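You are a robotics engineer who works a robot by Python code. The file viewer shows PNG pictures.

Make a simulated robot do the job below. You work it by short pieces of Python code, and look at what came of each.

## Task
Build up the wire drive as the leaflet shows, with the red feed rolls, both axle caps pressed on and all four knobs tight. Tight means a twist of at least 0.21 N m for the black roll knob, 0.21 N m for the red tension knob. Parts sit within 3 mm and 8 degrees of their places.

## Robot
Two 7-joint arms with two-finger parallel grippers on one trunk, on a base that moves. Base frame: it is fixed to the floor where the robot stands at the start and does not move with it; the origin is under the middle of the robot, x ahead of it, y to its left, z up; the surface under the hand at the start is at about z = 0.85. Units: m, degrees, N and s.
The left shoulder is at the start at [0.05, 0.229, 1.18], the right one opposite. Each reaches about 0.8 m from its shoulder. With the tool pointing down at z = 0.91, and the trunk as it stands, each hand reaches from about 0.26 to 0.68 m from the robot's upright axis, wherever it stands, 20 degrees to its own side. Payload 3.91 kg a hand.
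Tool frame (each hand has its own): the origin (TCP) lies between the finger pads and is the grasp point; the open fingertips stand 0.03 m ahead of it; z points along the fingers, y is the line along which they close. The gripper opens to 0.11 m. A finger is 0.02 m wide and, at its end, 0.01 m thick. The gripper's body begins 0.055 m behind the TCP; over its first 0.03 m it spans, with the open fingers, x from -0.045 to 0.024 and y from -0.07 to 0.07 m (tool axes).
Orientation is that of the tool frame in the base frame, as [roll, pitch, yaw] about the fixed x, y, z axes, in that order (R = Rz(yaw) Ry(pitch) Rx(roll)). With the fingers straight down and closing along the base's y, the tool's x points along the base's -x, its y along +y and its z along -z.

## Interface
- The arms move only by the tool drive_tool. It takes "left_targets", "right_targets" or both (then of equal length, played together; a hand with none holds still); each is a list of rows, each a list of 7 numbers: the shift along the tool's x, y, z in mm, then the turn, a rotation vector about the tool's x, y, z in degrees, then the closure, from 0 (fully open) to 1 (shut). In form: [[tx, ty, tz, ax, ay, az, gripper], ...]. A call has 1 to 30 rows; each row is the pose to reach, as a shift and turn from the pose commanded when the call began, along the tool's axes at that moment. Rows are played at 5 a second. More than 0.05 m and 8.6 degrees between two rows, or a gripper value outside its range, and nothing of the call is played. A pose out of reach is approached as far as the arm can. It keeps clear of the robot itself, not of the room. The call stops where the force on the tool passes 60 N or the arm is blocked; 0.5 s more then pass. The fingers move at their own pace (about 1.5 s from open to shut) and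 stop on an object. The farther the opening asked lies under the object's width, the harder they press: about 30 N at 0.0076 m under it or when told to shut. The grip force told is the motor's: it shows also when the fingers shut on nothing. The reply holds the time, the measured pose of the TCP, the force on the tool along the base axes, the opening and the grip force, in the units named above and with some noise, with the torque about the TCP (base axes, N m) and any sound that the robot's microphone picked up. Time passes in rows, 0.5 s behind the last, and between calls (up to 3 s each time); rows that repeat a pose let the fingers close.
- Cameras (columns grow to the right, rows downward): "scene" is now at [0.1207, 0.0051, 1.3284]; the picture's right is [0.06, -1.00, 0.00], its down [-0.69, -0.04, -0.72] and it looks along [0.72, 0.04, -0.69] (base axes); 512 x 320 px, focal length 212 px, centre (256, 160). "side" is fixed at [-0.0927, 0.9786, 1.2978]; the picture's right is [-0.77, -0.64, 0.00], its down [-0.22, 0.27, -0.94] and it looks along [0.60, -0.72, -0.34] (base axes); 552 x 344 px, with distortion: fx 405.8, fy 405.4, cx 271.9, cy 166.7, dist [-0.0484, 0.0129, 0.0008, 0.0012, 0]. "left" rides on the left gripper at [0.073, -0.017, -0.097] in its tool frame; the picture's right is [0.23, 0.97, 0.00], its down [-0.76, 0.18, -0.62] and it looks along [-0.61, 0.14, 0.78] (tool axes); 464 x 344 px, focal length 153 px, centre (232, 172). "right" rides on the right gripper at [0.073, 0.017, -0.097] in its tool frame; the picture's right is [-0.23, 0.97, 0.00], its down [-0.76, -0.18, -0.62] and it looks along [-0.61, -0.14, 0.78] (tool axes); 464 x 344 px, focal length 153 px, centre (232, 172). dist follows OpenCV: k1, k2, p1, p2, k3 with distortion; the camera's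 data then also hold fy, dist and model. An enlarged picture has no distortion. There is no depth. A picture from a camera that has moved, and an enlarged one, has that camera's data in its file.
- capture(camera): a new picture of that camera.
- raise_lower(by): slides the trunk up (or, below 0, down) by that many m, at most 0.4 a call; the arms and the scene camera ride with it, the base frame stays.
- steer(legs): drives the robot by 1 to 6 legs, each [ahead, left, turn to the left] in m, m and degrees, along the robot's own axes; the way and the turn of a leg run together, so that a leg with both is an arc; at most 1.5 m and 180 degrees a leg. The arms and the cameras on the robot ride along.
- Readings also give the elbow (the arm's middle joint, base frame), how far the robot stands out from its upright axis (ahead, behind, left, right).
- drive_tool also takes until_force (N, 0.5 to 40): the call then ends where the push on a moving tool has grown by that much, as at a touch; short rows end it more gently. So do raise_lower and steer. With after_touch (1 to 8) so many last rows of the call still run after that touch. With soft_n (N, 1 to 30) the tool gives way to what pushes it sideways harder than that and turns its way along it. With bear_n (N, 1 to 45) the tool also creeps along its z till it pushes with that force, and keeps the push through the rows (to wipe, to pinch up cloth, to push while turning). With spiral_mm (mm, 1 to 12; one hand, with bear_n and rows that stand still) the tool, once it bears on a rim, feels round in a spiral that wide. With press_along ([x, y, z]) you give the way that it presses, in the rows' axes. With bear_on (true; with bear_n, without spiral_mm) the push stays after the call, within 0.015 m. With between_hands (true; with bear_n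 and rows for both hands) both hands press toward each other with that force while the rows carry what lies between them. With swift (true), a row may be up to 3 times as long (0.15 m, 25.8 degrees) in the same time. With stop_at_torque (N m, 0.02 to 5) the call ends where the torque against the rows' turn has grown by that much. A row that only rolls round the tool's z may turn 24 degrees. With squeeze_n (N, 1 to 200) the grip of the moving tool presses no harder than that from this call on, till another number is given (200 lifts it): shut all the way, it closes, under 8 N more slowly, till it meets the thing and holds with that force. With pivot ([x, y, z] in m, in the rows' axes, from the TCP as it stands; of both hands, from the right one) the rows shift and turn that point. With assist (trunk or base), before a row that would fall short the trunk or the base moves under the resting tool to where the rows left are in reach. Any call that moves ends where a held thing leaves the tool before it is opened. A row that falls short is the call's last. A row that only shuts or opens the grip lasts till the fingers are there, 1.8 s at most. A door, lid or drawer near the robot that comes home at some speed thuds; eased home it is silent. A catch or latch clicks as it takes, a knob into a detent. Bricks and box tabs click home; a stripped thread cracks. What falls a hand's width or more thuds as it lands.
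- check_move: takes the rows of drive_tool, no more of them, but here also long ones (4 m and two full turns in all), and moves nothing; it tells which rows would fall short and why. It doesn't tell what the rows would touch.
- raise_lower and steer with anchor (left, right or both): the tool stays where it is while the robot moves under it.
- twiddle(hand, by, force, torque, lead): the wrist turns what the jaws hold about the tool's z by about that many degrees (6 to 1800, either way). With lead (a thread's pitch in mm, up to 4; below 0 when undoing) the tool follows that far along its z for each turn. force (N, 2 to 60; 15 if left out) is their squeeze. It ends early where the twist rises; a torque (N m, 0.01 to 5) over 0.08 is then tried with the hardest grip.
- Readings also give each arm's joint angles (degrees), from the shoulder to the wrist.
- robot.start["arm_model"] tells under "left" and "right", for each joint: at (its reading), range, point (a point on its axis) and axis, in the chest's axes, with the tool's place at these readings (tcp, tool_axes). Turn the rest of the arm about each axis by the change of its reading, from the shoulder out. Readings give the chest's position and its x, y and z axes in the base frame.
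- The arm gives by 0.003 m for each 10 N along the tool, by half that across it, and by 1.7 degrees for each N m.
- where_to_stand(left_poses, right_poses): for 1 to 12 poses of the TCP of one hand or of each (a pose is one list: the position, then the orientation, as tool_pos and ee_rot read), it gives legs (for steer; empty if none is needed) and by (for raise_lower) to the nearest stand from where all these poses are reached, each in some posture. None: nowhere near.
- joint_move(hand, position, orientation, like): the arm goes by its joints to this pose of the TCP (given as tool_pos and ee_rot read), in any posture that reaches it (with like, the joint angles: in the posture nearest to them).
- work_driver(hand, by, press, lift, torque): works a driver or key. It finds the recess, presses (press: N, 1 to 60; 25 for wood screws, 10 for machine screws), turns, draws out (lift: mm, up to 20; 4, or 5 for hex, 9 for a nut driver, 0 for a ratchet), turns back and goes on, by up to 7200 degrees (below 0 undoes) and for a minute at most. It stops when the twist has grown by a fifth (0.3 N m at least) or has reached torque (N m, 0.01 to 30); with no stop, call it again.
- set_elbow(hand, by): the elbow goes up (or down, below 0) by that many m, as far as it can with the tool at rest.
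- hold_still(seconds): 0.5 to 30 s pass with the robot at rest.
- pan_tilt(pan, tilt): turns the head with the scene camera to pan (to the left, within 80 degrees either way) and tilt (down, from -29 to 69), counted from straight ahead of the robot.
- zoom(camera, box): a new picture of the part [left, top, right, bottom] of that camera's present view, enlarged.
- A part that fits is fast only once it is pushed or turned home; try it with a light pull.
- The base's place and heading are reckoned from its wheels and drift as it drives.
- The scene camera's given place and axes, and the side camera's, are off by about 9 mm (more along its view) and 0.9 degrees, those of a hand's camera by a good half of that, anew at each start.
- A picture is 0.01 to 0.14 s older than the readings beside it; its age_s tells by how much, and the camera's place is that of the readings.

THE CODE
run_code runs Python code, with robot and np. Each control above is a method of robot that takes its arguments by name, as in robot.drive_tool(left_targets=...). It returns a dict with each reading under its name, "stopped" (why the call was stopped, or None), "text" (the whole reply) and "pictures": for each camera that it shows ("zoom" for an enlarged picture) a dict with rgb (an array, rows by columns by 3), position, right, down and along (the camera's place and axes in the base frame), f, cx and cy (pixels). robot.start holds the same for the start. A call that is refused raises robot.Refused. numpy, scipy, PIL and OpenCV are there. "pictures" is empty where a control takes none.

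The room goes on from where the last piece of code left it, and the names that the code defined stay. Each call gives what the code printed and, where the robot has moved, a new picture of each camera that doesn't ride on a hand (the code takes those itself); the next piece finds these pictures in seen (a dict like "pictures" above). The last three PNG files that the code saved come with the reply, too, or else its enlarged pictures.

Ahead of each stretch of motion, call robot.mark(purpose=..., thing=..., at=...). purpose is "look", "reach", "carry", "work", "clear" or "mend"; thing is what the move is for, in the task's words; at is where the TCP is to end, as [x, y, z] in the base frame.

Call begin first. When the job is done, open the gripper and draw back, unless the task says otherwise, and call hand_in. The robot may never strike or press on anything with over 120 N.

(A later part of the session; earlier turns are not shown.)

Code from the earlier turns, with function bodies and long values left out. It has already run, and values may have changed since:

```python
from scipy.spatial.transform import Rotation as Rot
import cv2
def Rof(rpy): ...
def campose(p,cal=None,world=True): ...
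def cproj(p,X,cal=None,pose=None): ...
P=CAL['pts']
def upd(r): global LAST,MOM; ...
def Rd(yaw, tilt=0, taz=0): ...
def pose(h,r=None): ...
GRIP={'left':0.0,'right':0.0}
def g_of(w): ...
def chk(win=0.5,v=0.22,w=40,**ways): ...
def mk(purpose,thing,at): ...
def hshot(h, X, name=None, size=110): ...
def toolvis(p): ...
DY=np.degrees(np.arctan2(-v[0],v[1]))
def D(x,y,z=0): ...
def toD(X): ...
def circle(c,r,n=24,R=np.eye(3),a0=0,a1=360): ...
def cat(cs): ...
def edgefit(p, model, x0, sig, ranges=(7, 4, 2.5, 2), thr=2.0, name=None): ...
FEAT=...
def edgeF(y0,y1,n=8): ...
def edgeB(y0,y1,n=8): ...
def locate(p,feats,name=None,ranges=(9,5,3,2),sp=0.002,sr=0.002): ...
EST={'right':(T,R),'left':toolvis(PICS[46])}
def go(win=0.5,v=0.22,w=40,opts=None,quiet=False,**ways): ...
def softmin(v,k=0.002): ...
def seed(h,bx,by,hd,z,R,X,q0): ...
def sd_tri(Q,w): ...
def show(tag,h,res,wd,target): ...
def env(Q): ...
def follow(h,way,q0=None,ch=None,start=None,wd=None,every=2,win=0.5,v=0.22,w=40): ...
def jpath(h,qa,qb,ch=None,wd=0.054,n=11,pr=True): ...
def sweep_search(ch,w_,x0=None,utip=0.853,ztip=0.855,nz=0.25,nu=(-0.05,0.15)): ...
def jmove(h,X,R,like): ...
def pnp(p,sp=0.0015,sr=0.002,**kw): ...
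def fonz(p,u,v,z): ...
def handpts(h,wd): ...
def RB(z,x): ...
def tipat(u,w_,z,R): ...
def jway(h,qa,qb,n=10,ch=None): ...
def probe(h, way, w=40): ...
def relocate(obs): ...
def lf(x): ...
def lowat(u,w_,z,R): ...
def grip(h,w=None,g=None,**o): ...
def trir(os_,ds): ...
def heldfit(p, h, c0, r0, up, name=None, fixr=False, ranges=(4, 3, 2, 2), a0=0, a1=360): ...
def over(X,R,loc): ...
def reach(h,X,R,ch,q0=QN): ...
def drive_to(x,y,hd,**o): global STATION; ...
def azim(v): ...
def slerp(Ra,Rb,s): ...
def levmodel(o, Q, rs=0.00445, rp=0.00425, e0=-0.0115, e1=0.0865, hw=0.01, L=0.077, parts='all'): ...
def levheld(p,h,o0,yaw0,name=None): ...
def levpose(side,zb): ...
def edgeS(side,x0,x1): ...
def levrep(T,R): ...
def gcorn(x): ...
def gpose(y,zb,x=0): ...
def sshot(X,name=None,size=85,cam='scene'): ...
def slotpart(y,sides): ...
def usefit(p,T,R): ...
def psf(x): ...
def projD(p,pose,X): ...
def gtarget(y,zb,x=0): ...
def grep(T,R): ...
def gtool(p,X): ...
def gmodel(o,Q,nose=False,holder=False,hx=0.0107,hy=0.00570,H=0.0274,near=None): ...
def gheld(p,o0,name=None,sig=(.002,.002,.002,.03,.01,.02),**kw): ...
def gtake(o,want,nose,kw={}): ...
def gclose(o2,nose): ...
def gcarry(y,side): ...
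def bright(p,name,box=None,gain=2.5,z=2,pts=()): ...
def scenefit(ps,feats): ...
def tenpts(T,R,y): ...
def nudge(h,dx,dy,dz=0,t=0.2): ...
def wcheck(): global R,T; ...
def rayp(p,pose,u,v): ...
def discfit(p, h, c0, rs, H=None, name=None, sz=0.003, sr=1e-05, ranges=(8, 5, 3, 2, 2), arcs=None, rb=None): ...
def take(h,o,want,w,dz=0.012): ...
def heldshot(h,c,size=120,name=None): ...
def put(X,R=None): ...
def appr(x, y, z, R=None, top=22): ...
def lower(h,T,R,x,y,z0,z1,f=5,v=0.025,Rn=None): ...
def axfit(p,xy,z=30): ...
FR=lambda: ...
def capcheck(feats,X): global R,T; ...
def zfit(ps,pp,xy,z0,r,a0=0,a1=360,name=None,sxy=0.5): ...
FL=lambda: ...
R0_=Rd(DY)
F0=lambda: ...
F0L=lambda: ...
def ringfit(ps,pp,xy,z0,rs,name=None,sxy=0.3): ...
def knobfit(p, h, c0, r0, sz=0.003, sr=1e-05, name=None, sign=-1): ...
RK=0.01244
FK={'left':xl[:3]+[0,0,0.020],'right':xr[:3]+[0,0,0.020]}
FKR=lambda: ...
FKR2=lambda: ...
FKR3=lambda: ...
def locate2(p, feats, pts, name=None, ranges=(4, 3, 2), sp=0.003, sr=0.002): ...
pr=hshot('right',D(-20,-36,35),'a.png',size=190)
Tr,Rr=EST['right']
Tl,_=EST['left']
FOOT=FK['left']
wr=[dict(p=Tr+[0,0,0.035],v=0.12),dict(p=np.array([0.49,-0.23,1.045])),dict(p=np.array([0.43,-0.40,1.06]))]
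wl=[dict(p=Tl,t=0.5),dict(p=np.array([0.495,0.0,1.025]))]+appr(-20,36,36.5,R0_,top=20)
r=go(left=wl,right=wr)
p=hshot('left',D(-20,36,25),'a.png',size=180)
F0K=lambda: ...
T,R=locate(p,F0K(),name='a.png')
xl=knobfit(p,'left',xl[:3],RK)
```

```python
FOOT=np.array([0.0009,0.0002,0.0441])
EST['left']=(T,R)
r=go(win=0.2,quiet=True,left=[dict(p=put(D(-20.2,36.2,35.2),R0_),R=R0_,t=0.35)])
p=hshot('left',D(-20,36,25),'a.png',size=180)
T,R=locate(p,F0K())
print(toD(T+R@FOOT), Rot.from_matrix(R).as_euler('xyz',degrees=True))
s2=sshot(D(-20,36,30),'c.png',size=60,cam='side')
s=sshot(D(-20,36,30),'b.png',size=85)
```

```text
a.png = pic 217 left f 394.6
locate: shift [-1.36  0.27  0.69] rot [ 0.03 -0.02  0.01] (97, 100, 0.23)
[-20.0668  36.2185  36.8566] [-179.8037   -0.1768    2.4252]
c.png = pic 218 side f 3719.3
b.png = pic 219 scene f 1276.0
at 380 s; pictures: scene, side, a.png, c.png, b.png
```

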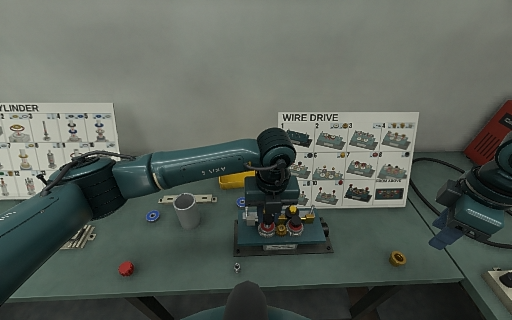

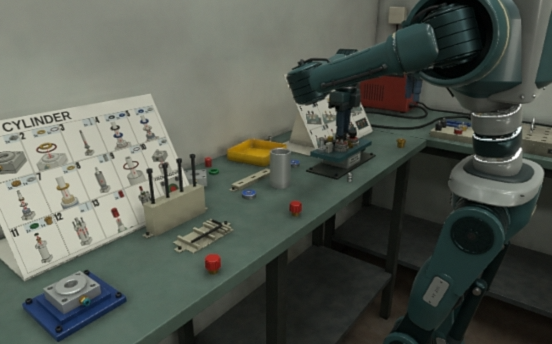

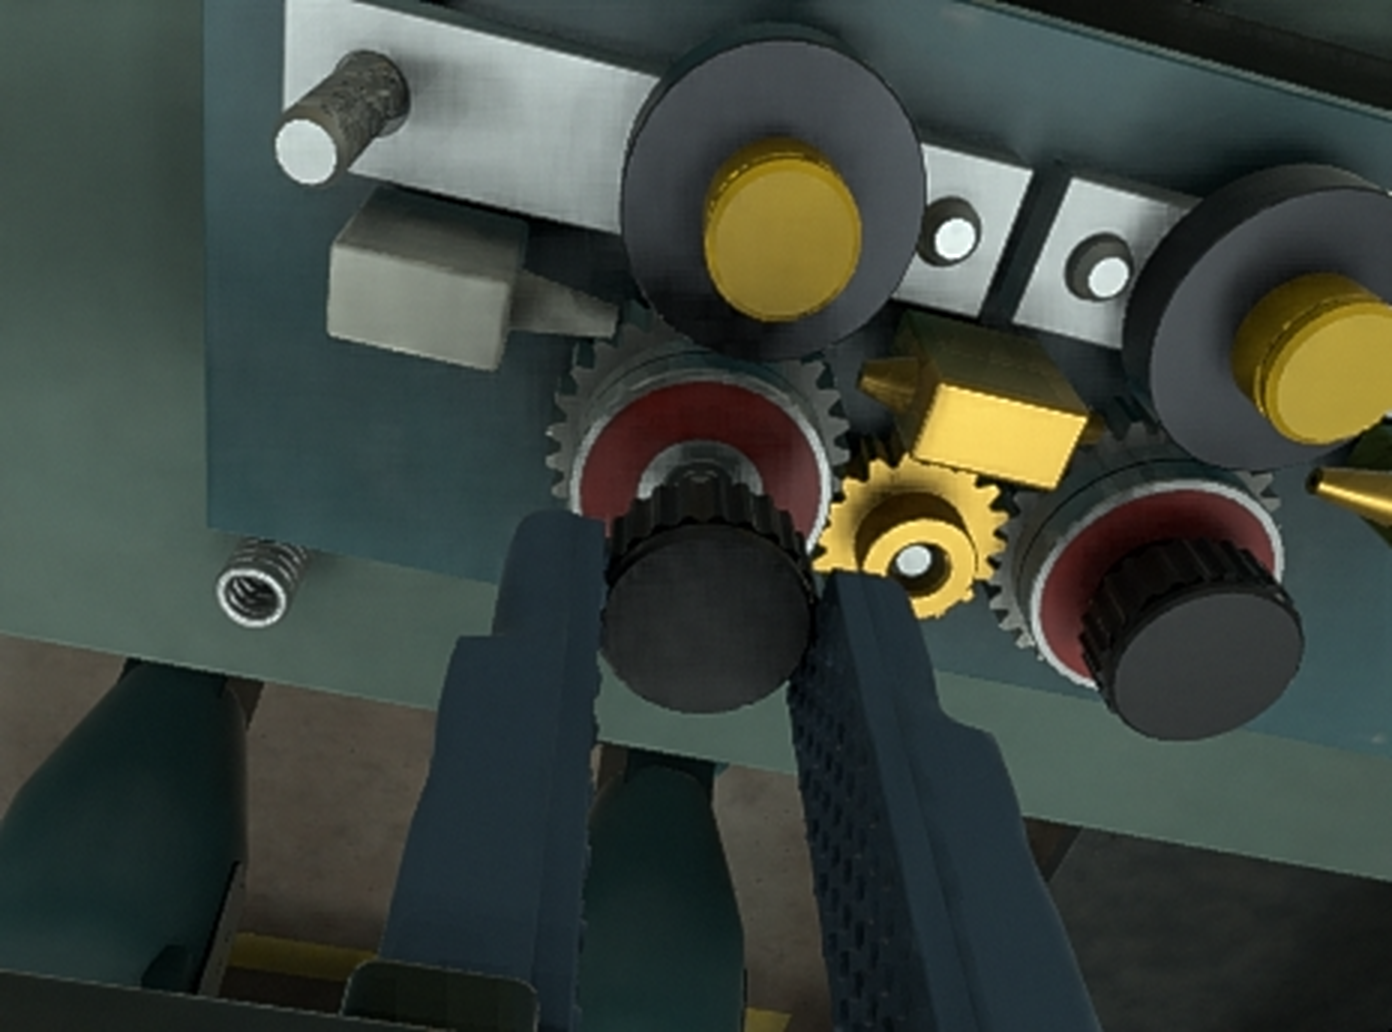

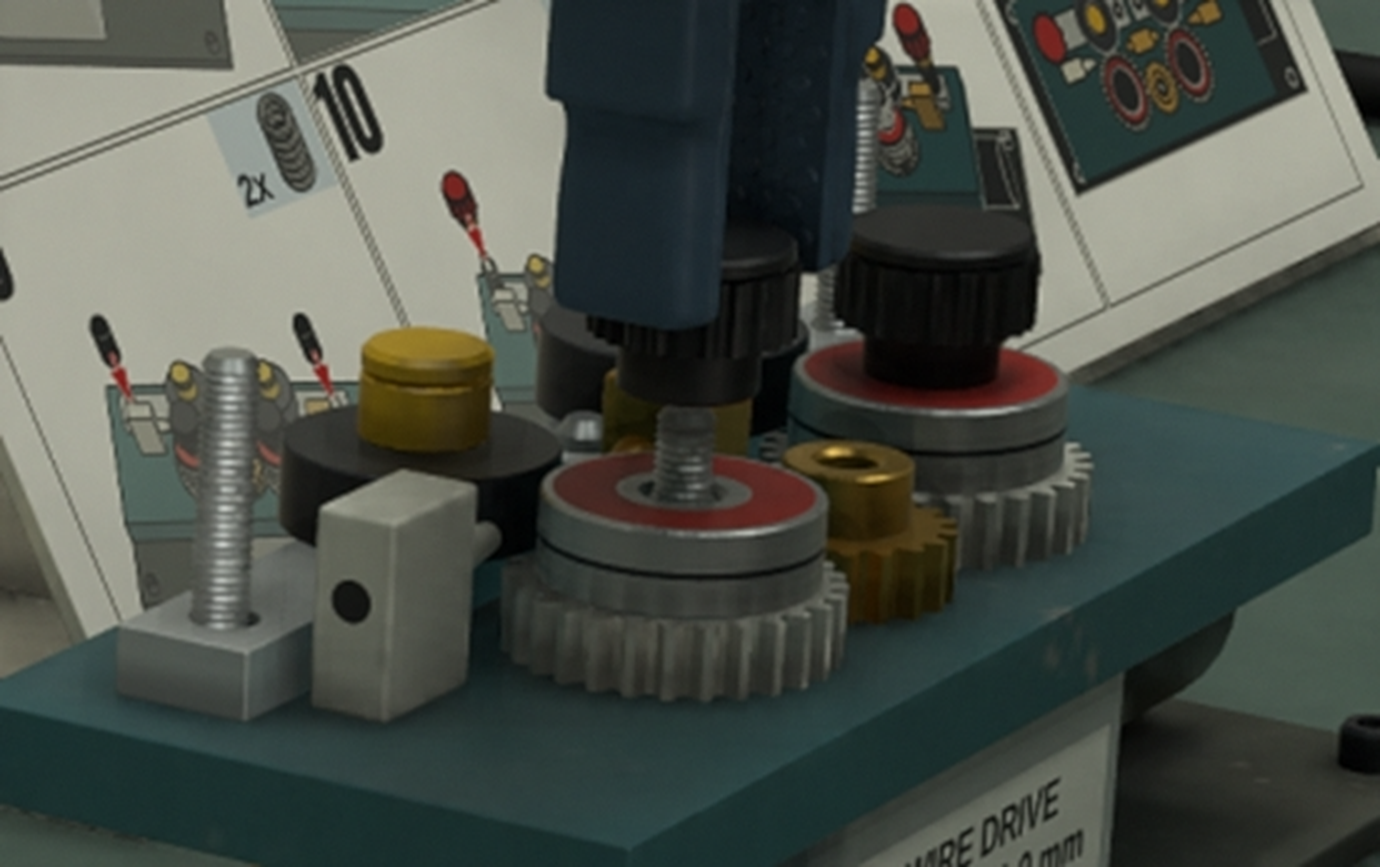

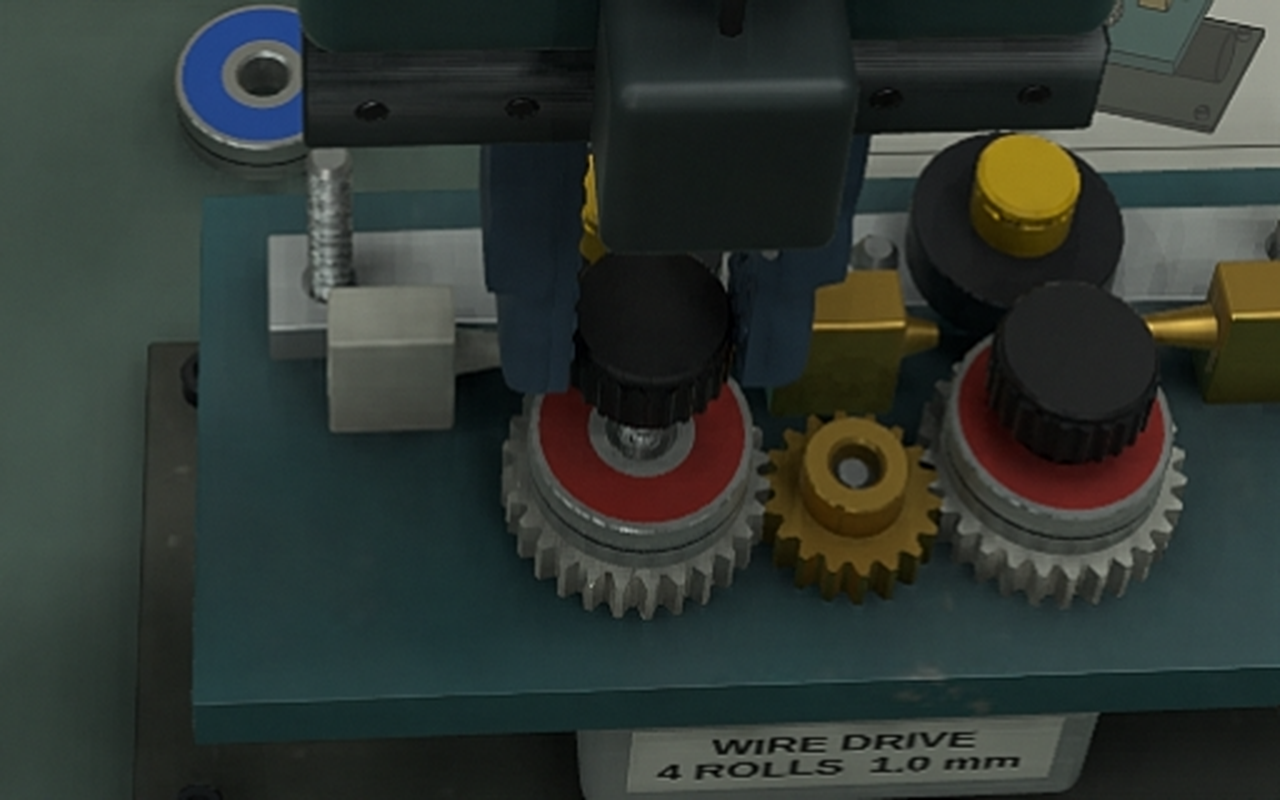

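```python
EST['left']=(T,R)
r=go(win=0.2,opts=dict(until_force=4),left=[dict(p=put(D(-20.05,36.1,35),R),t=0.2),dict(p=put(D(-20.05,36.1,24),R),v=0.012)])
p=hshot('left',D(-20,36,25),'a.png',size=180)
T,R=locate(p,F0K())
print(toD(T+R@FOOT), 'tips',toD(T+R@[0,0,0.03]),Rot.from_matrix(R).as_euler('xyz',degrees=True))
s2=sshot(D(-20,36,30),'c.png',size=60,cam='side')
```

```text
left reading - command [ 0.7 -1.4  2.4] (took the reading)
t 382.0 stopped: stopped in row 7 (left hand): the force on the tool changed by as much as was asked; the commanded pose now lies on the row's line, as far along as the tool got
  left [508.9 -72.1 983.1] [-179.9   -0.3    2.3] F [0.3, 1.2, 0.7] M [0.04, -0.03, -0.01] w 0.0265 gf 29.8 q [67.8, 7.6, -81.2, 89.8, -112.4, 95.4, 82.2] elb [0.439, 0.2083, 1.1547]
  * left joints allow a turn about the tool's z of : [250.0, -100.0]
  * stops so far : 1
  * stopped in row 7 (left hand) : the force on the tool changed by as much as was asked; the commanded pose now lies on the row's line, as far along as the tool got
a.png = pic 220 left f 394.4
locate: shift [-1.13  0.43  1.73] rot [ 0.03 -0.03  0.04] (93, 100, 0.22)
[-20.2499  35.9336  27.4076] tips [-21.1955  36.0902  41.5052] [-179.8336   -0.1837    2.437 ]
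c.png = pic 221 side f 3719.3
at 382 s; pictures: scene, side, a.png, c.png
```

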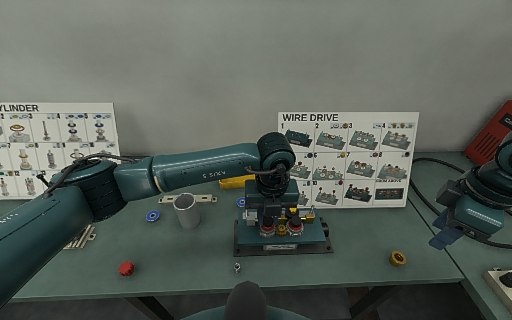

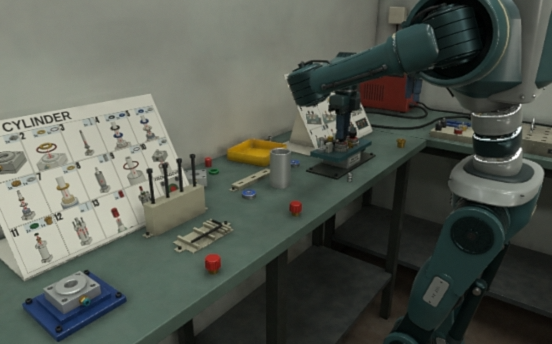

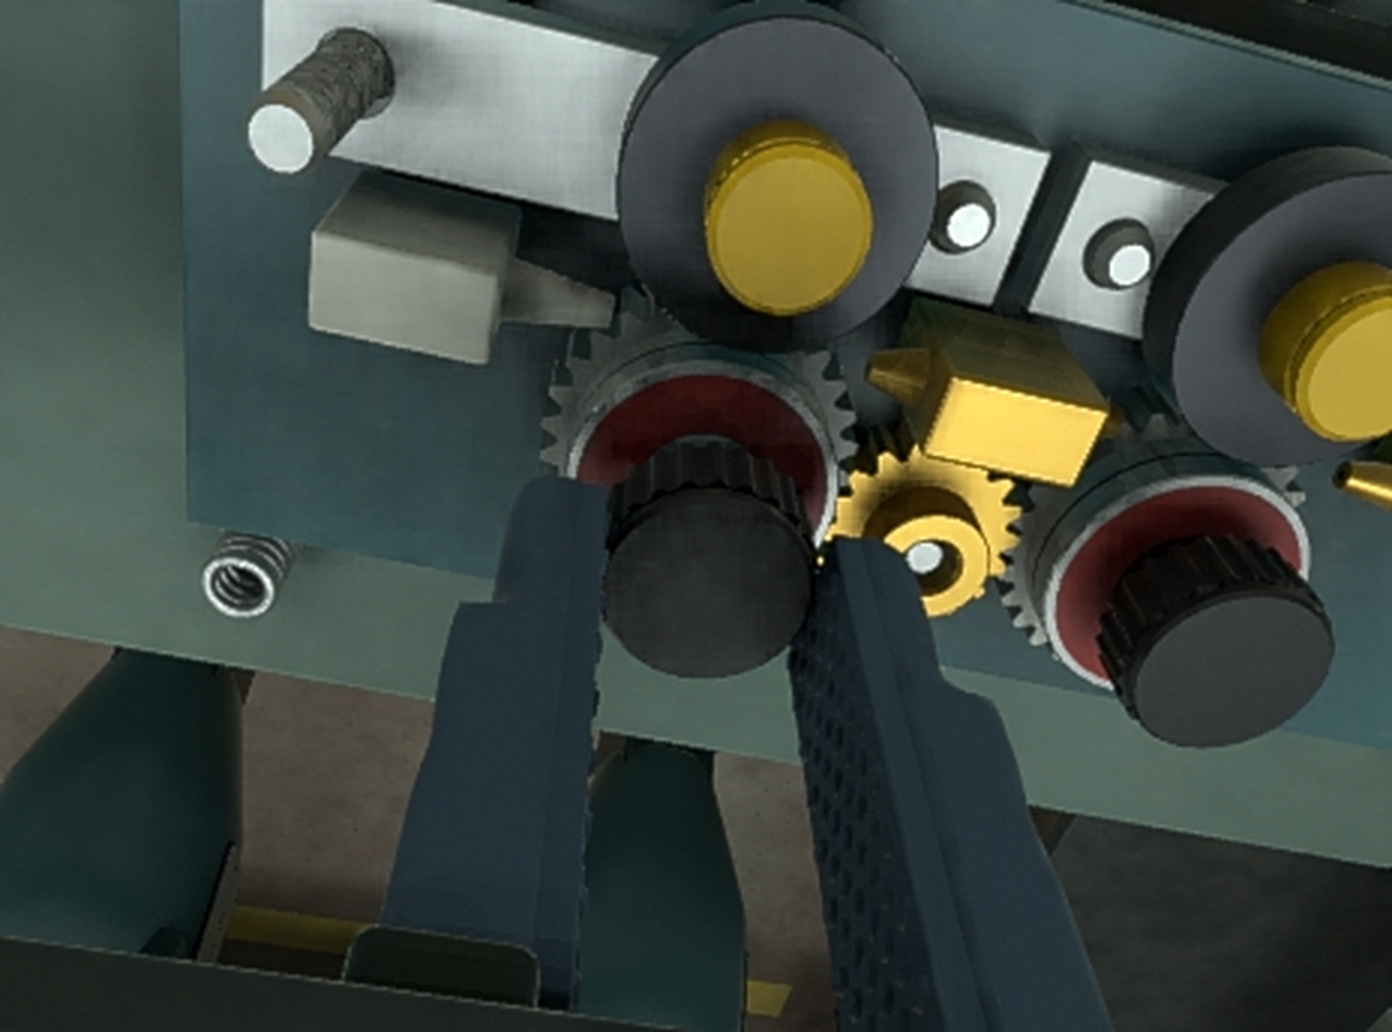

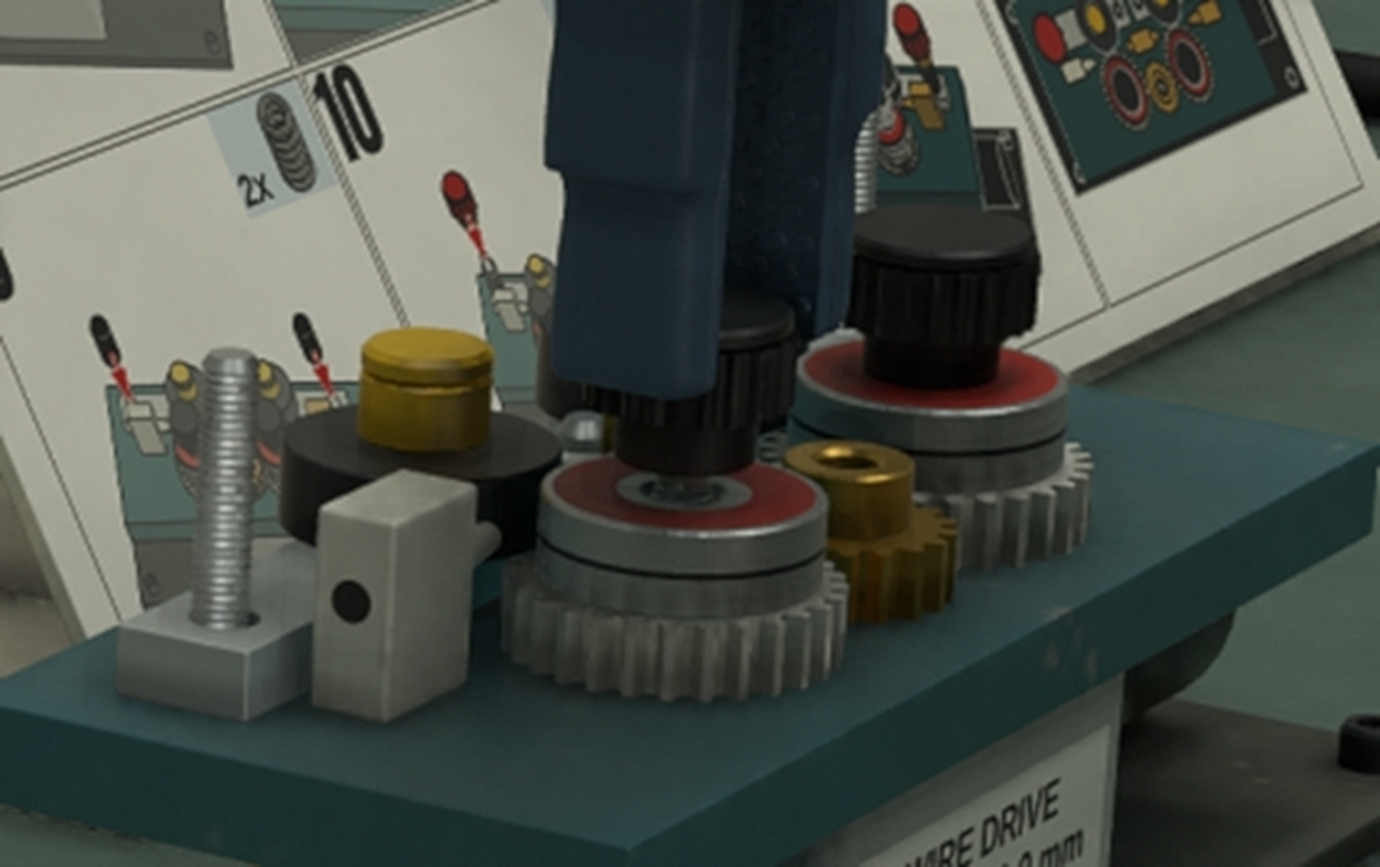

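```python
mk('work','black roll knob',put(D(-20,36,22),R0_))
r=upd(robot.twiddle(hand='left',by=1620,force=15,torque=0.3,lead=1.25))
print(r['text'])
EST['left']=pose('left')
p=hshot('left',D(-20,36,35),'a.png',size=190)
s2=sshot(D(-20,36,30),'c.png',size=60,cam='side')
```

```text
clock: 449.9
left_tool_pos: [0.5093, -0.0793, 0.9802]
left_ee_rot: [-179.4, 0.4, 130.8]
left_wrist_force: [0.4, 0.2, 0.1]
left_mean force: [0.09, -0.01, 0.02]
left_torque: [0.02, 0.03, -0.01]
left_grip_width: 0.0414
left_finger_force: 0.1
left_joint angles: [83.6, 7.8, -100.2, 89.4, -96.0, 78.4, -145.7]
left_elbow: [0.4572, 0.2115, 1.2274]
right_tool_pos: [0.4266, -0.408, 1.0586]
right_ee_rot: [-179.1, 0.0, -129.4]
right_wrist_force: [-1.0, 0.0, -0.4]
right_mean force: [-0.12, 0.01, -0.08]
right_torque: [-0.03, -0.01, 0.01]
right_grip_width: 0.0417
right_finger_force: 0.2
right_joint angles: [53.7, 86.3, -56.3, 125.3, 85.8, -89.0, -13.1]
right_elbow: [0.1732, -0.5735, 1.2557]
trunk travel left (down, up): [-0.488, 0.015]
robot x, y, heading: [0.0943, -0.0333, -0.8]
stands out: [0.472, 0.295, 0.308, 0.601]
chest position: [0.0954, -0.0343, 1.2674]
chest axes: [[0.9999, -0.0162, 0.0], [0.0162, 0.9999, 0.0], [0.0, 0.0, 1.0]]
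head pan, tilt: [-0.1, 42.1]
stops so far: 1
fingers rolled: 1310.0
strokes: 8
a.png = pic 222 left f 373.7
c.png = pic 223 side f 3719.3
at 450 s; pictures: scene, side, a.png, c.png
```

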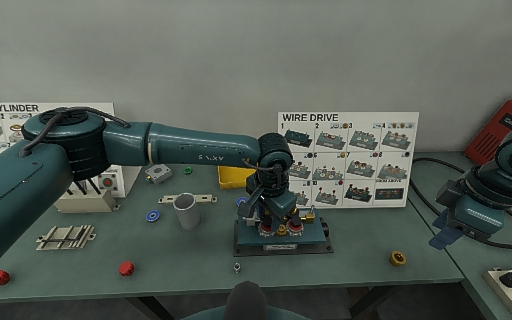

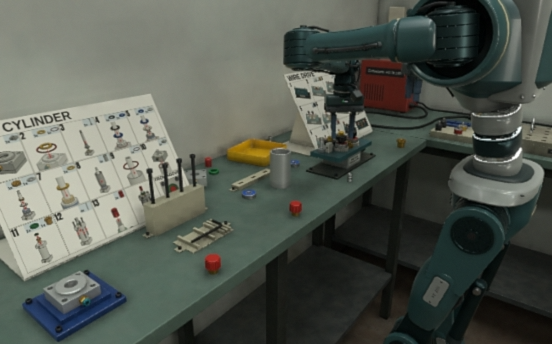

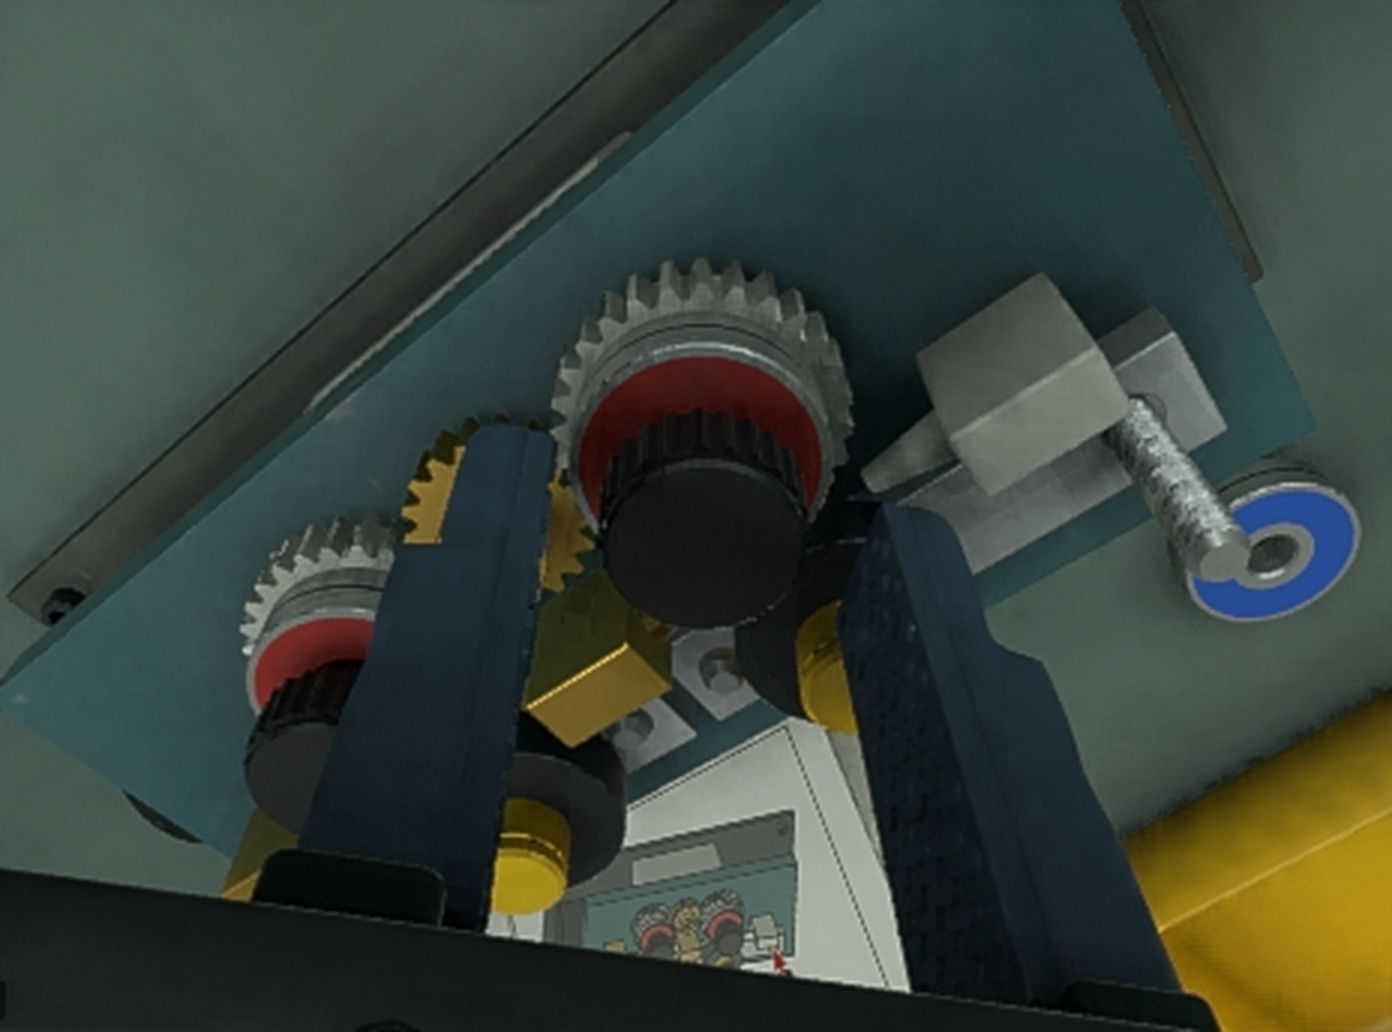

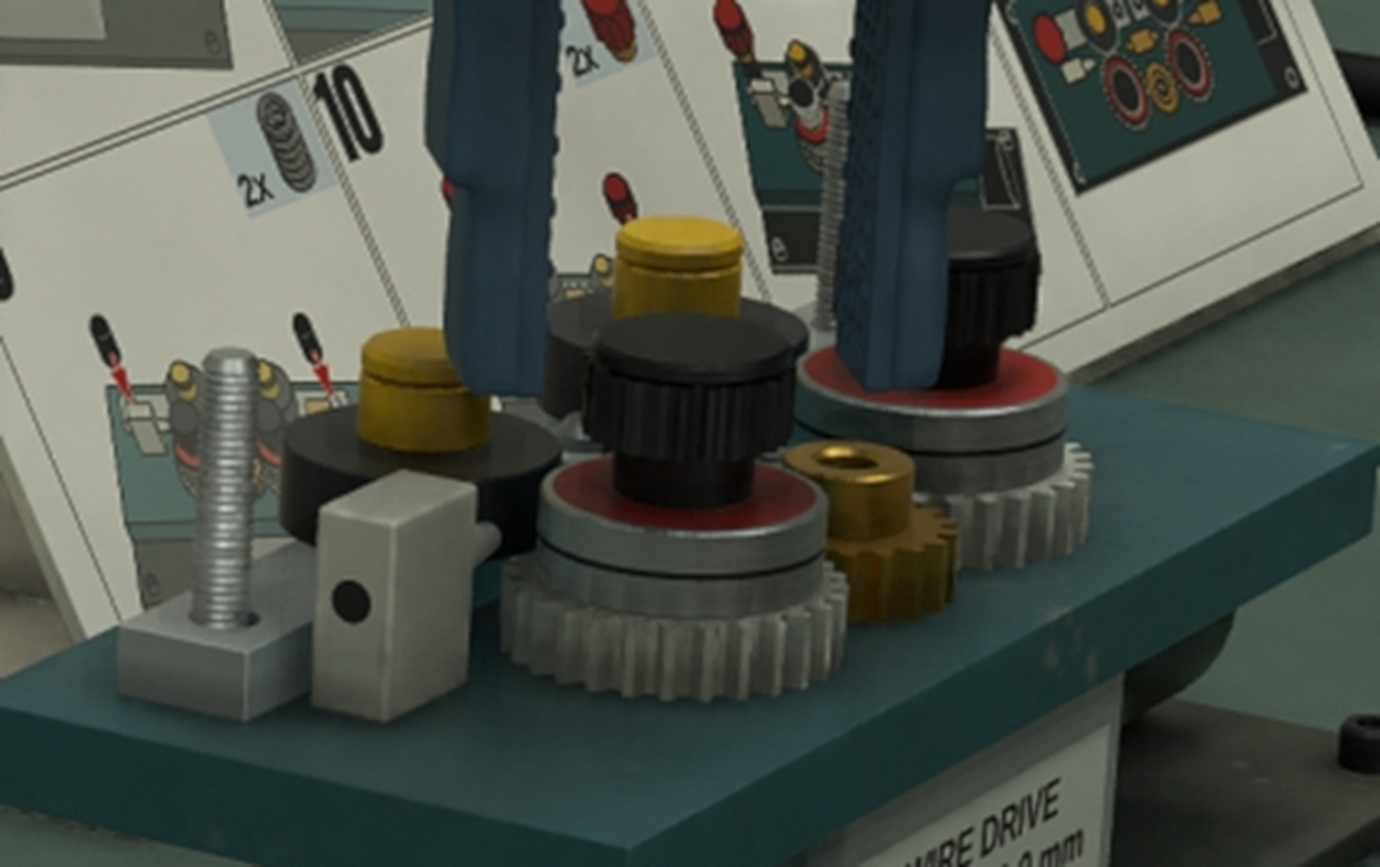

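```python
T,R=locate2(p,['studL','pvL',edgeF(-100,-45),edgeF(15,100),edgeS(1,-20,42),circle(D(-20,36,21.9),0.01721,10,Rof([0,0,DY]),50,200)],[(P['studL'],(1222,561)),(P['pBL'],(1318,429)),(P['pvL'],(724,680))],name='a.png')
print('tips',toD(T+R@[0,0,0.03]), Rot.from_matrix(R).as_euler('xyz',degrees=True))
```

```text
a.png = pic 222
locate: shift [-1.06 -0.26  0.36] rot [0.03 0.01 0.07] (65, 68, 0.27)
tips [-20.0132  36.065   38.157 ] [-179.4114    0.3179  131.2387]
at 450 s; pictures: a.png
```

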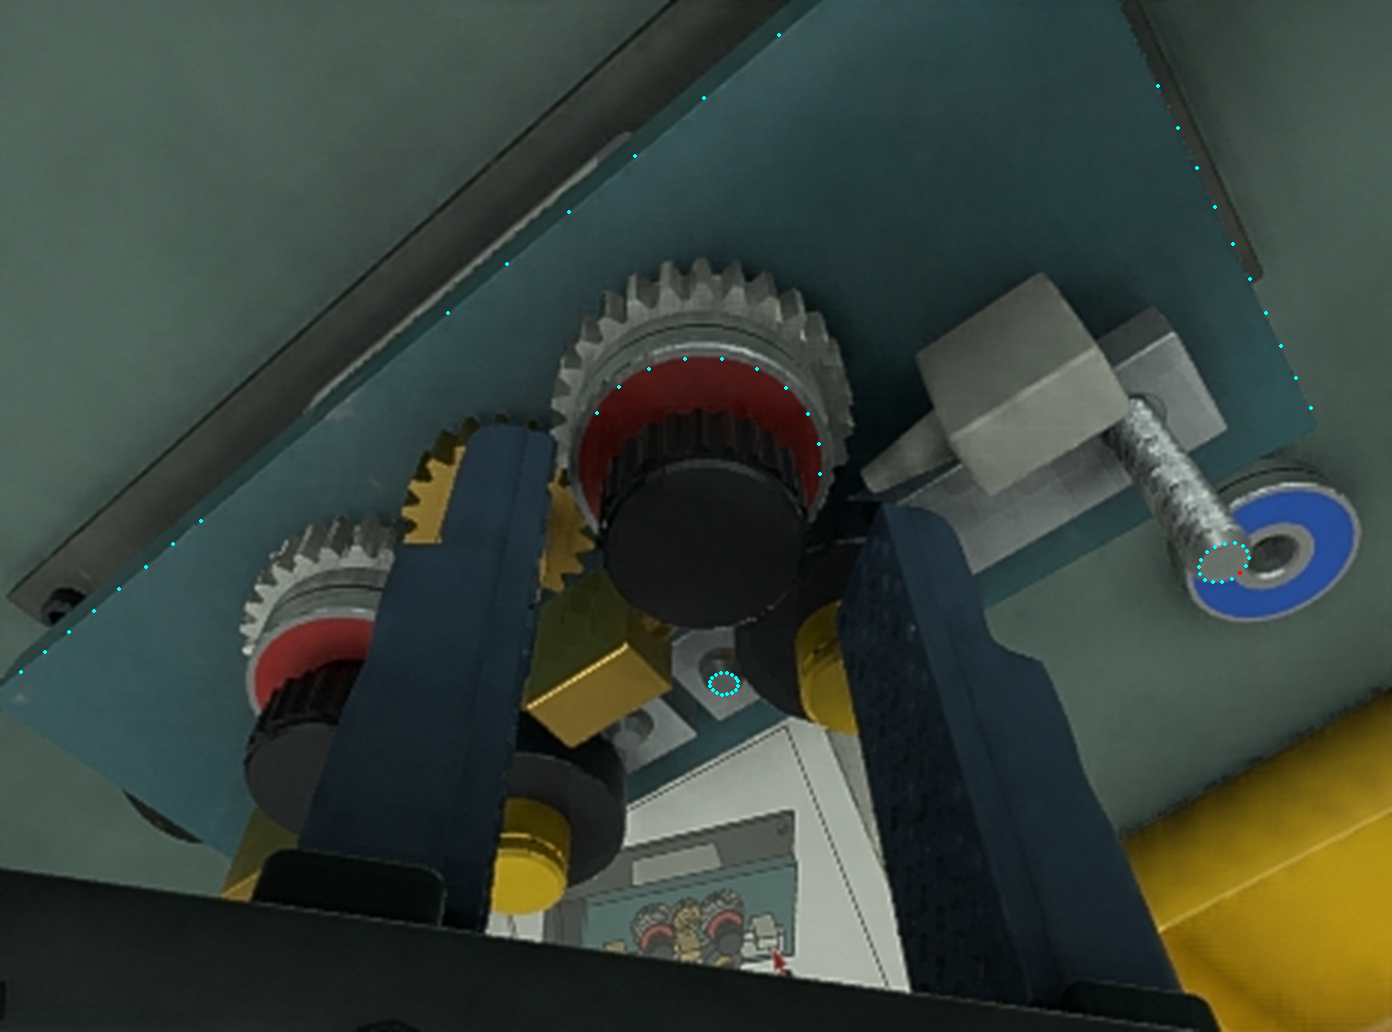

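```python
EST['left']=(T,R); GRIP['left']=g_of(0.0414)
nudge('left',0,0,-1.0)
r=upd(robot.twiddle(hand='left',by=300,force=15,torque=0.3,lead=1.25))
print(r['text'])
EST['left']=pose('left')
p=hshot('left',D(-20,36,35),'a.png',size=190)
s2=sshot(D(-20,36,30),'c.png',size=60,cam='side')
```

```text
clock: 475.4
left_tool_pos: [0.5093, -0.0801, 0.9787]
left_ee_rot: [-179.3, -0.2, 159.0]
left_wrist_force: [0.4, -0.5, 0.7]
left_mean force: [0.04, 0.07, -0.02]
left_torque: [0.02, -0.06, 0.02]
left_grip_width: 0.0407
left_finger_force: 0.0
left_joint angles: [82.5, 7.9, -99.3, 89.0, -96.9, 79.2, -117.8]
left_elbow: [0.4571, 0.2148, 1.2234]
right_tool_pos: [0.4266, -0.408, 1.0586]
right_ee_rot: [-179.1, 0.0, -129.4]
right_wrist_force: [0.0, -0.3, 0.5]
right_mean force: [-0.03, -0.03, -0.26]
right_torque: [-0.03, 0.0, -0.01]
right_grip_width: 0.0417
right_finger_force: 0.0
right_joint angles: [53.7, 86.3, -56.3, 125.3, 85.8, -89.0, -13.1]
right_elbow: [0.1732, -0.5735, 1.2557]
trunk travel left (down, up): [-0.488, 0.015]
robot x, y, heading: [0.0943, -0.0333, -0.8]
stands out: [0.462, 0.295, 0.308, 0.601]
chest position: [0.0954, -0.0343, 1.2674]
chest axes: [[0.9999, -0.0162, 0.0], [0.0162, 0.9999, 0.0], [0.0, 0.0, 1.0]]
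head pan, tilt: [-0.1, 42.1]
stops so far: 1
fingers rolled: 140.0
strokes: 3
stopped: it turns too hard, or the strokes slip, at about 0.28 N m
a.png = pic 224 left f 373.7
c.png = pic 225 side f 3719.3
at 475 s; pictures: scene, side, a.png, c.png
```

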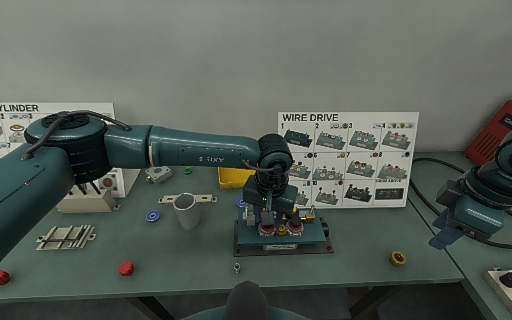

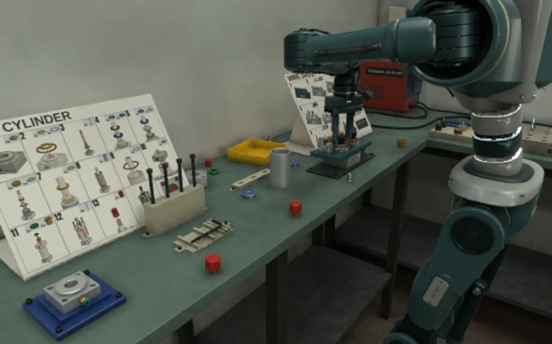

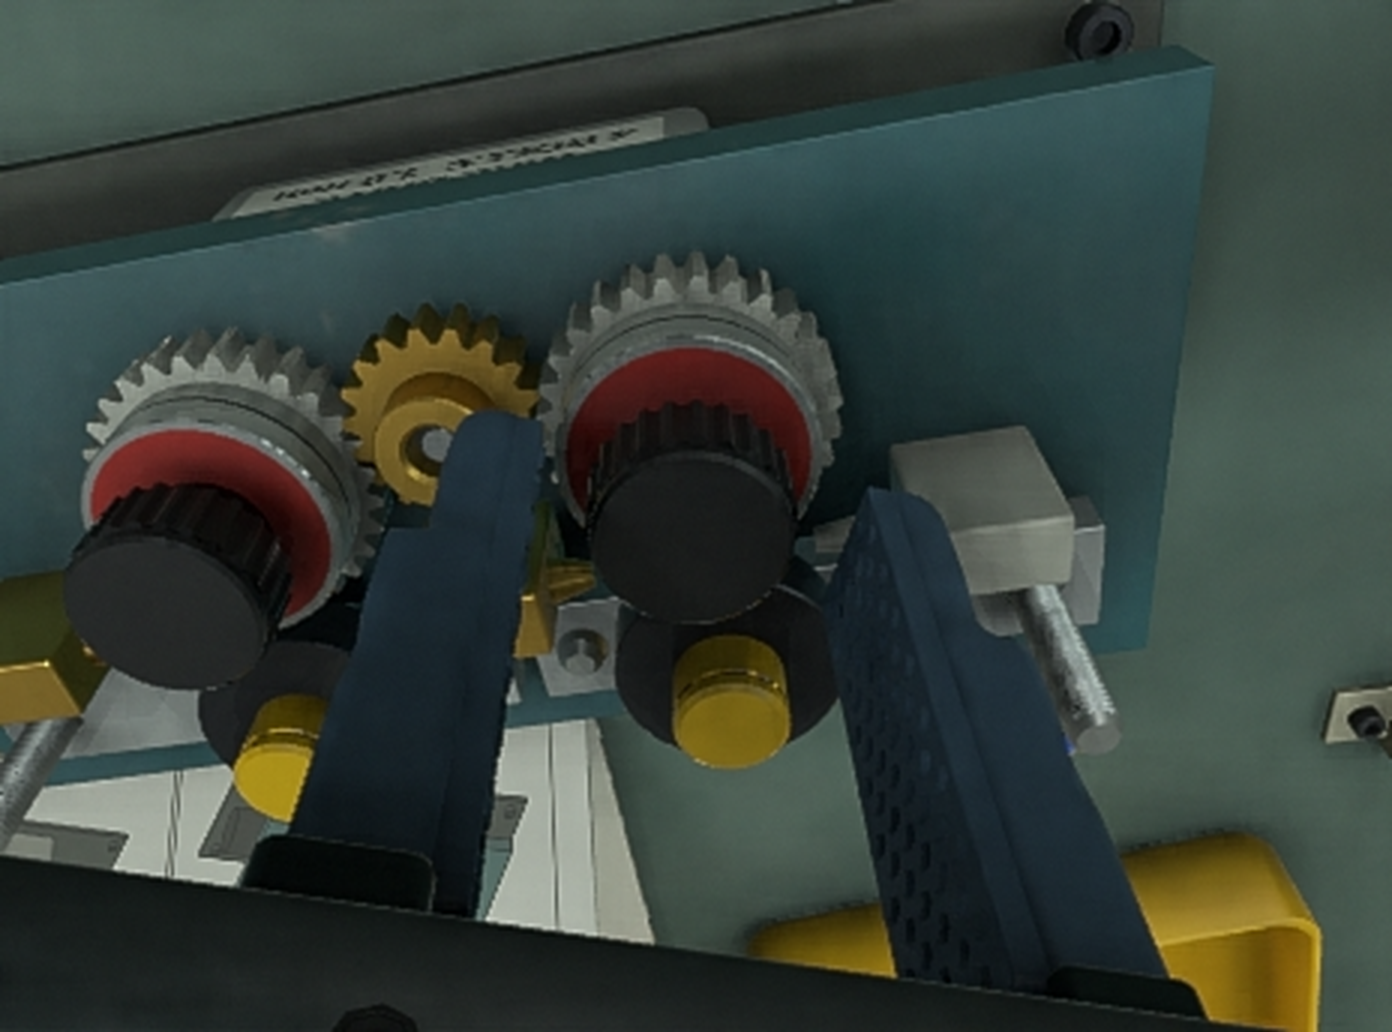

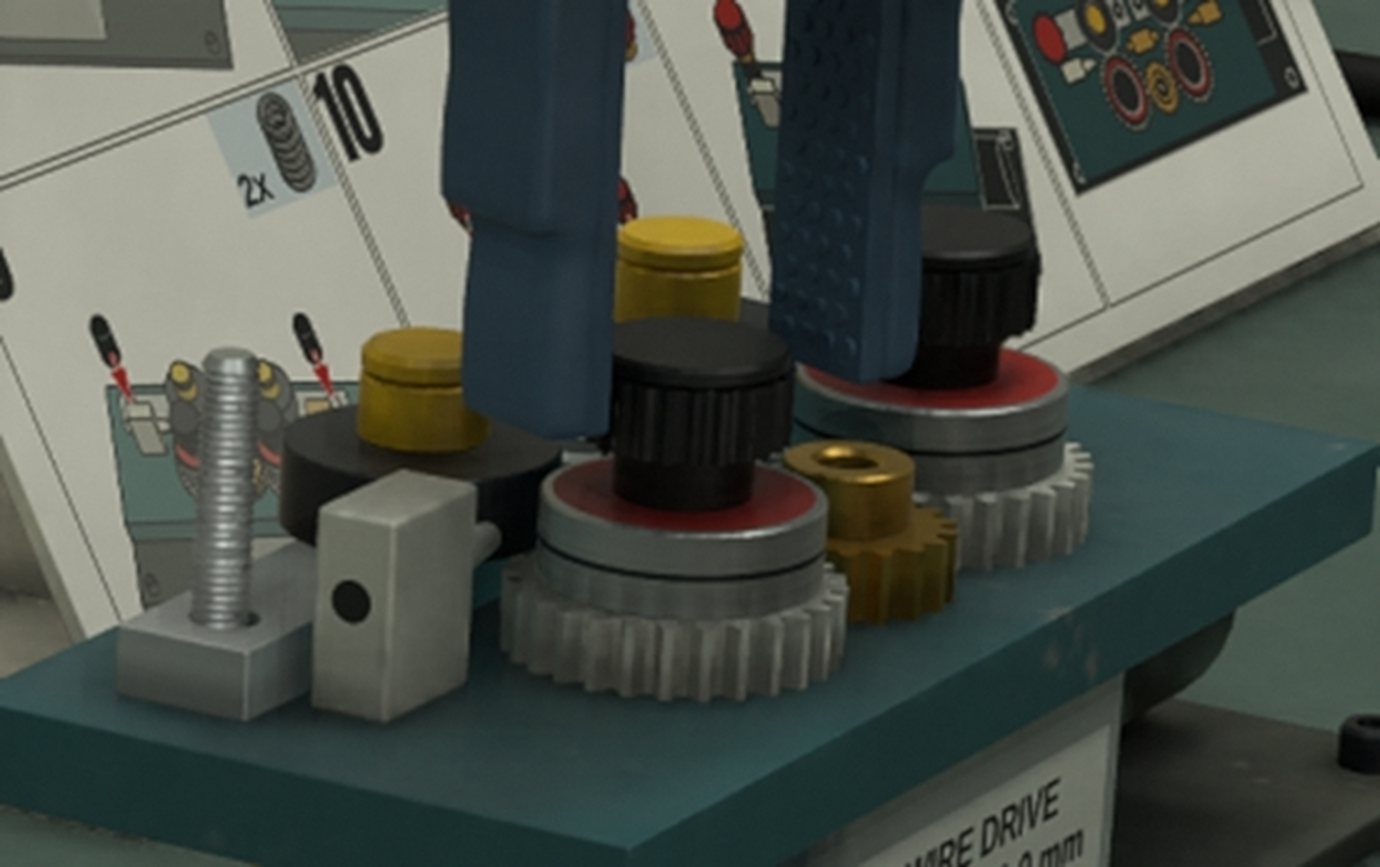

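```python
GRIP['left']=g_of(0.0407)
Tl,Rl=EST['left']
R180=Rd(DY+180)
X=np.array([0.4335,0.0042,0.873])
wl=[dict(p=Tl+[0,0,0.028],v=0.1),dict(p=np.array([0.455,-0.025,1.005]),R=R180,v=0.18),dict(p=np.array([0.436,0.001,0.955]),w=0.036,v=0.18),dict(p=X+[0.0005,-0.001,0.018+0.024],v=0.1)]
mk('reach','spring',X+[0,0,0.018])
chk(left=wl)
r=go(left=wl)
p=hshot('left',X,'a.png',size=90)
s=sshot(D(-10,0,20),'c.png',size=100)
```

```text
11 rows: every row is in reach
left reading - command [ 0.9  1.5 -1.7] 
t 477.9 stopped: None
  left [434.9   4.7 913.3] [-179.8    0.2 -177.9] F [-0.5, 0.6, -0.7] M [0.02, 0.0, 0.0] w 0.0366 gf 0.0 q [76.0, 21.3, -106.9, 110.1, -110.7, 74.4, -83.9] elb [0.4384, 0.2848, 1.1906]
  * left joints allow a turn about the tool's z of : [90.0, -290.0]
  * stops so far : 1
a.png = pic 226 left f 788.2
c.png = pic 227 scene f 1084.6
at 478 s; pictures: scene, side, a.png, c.png
```

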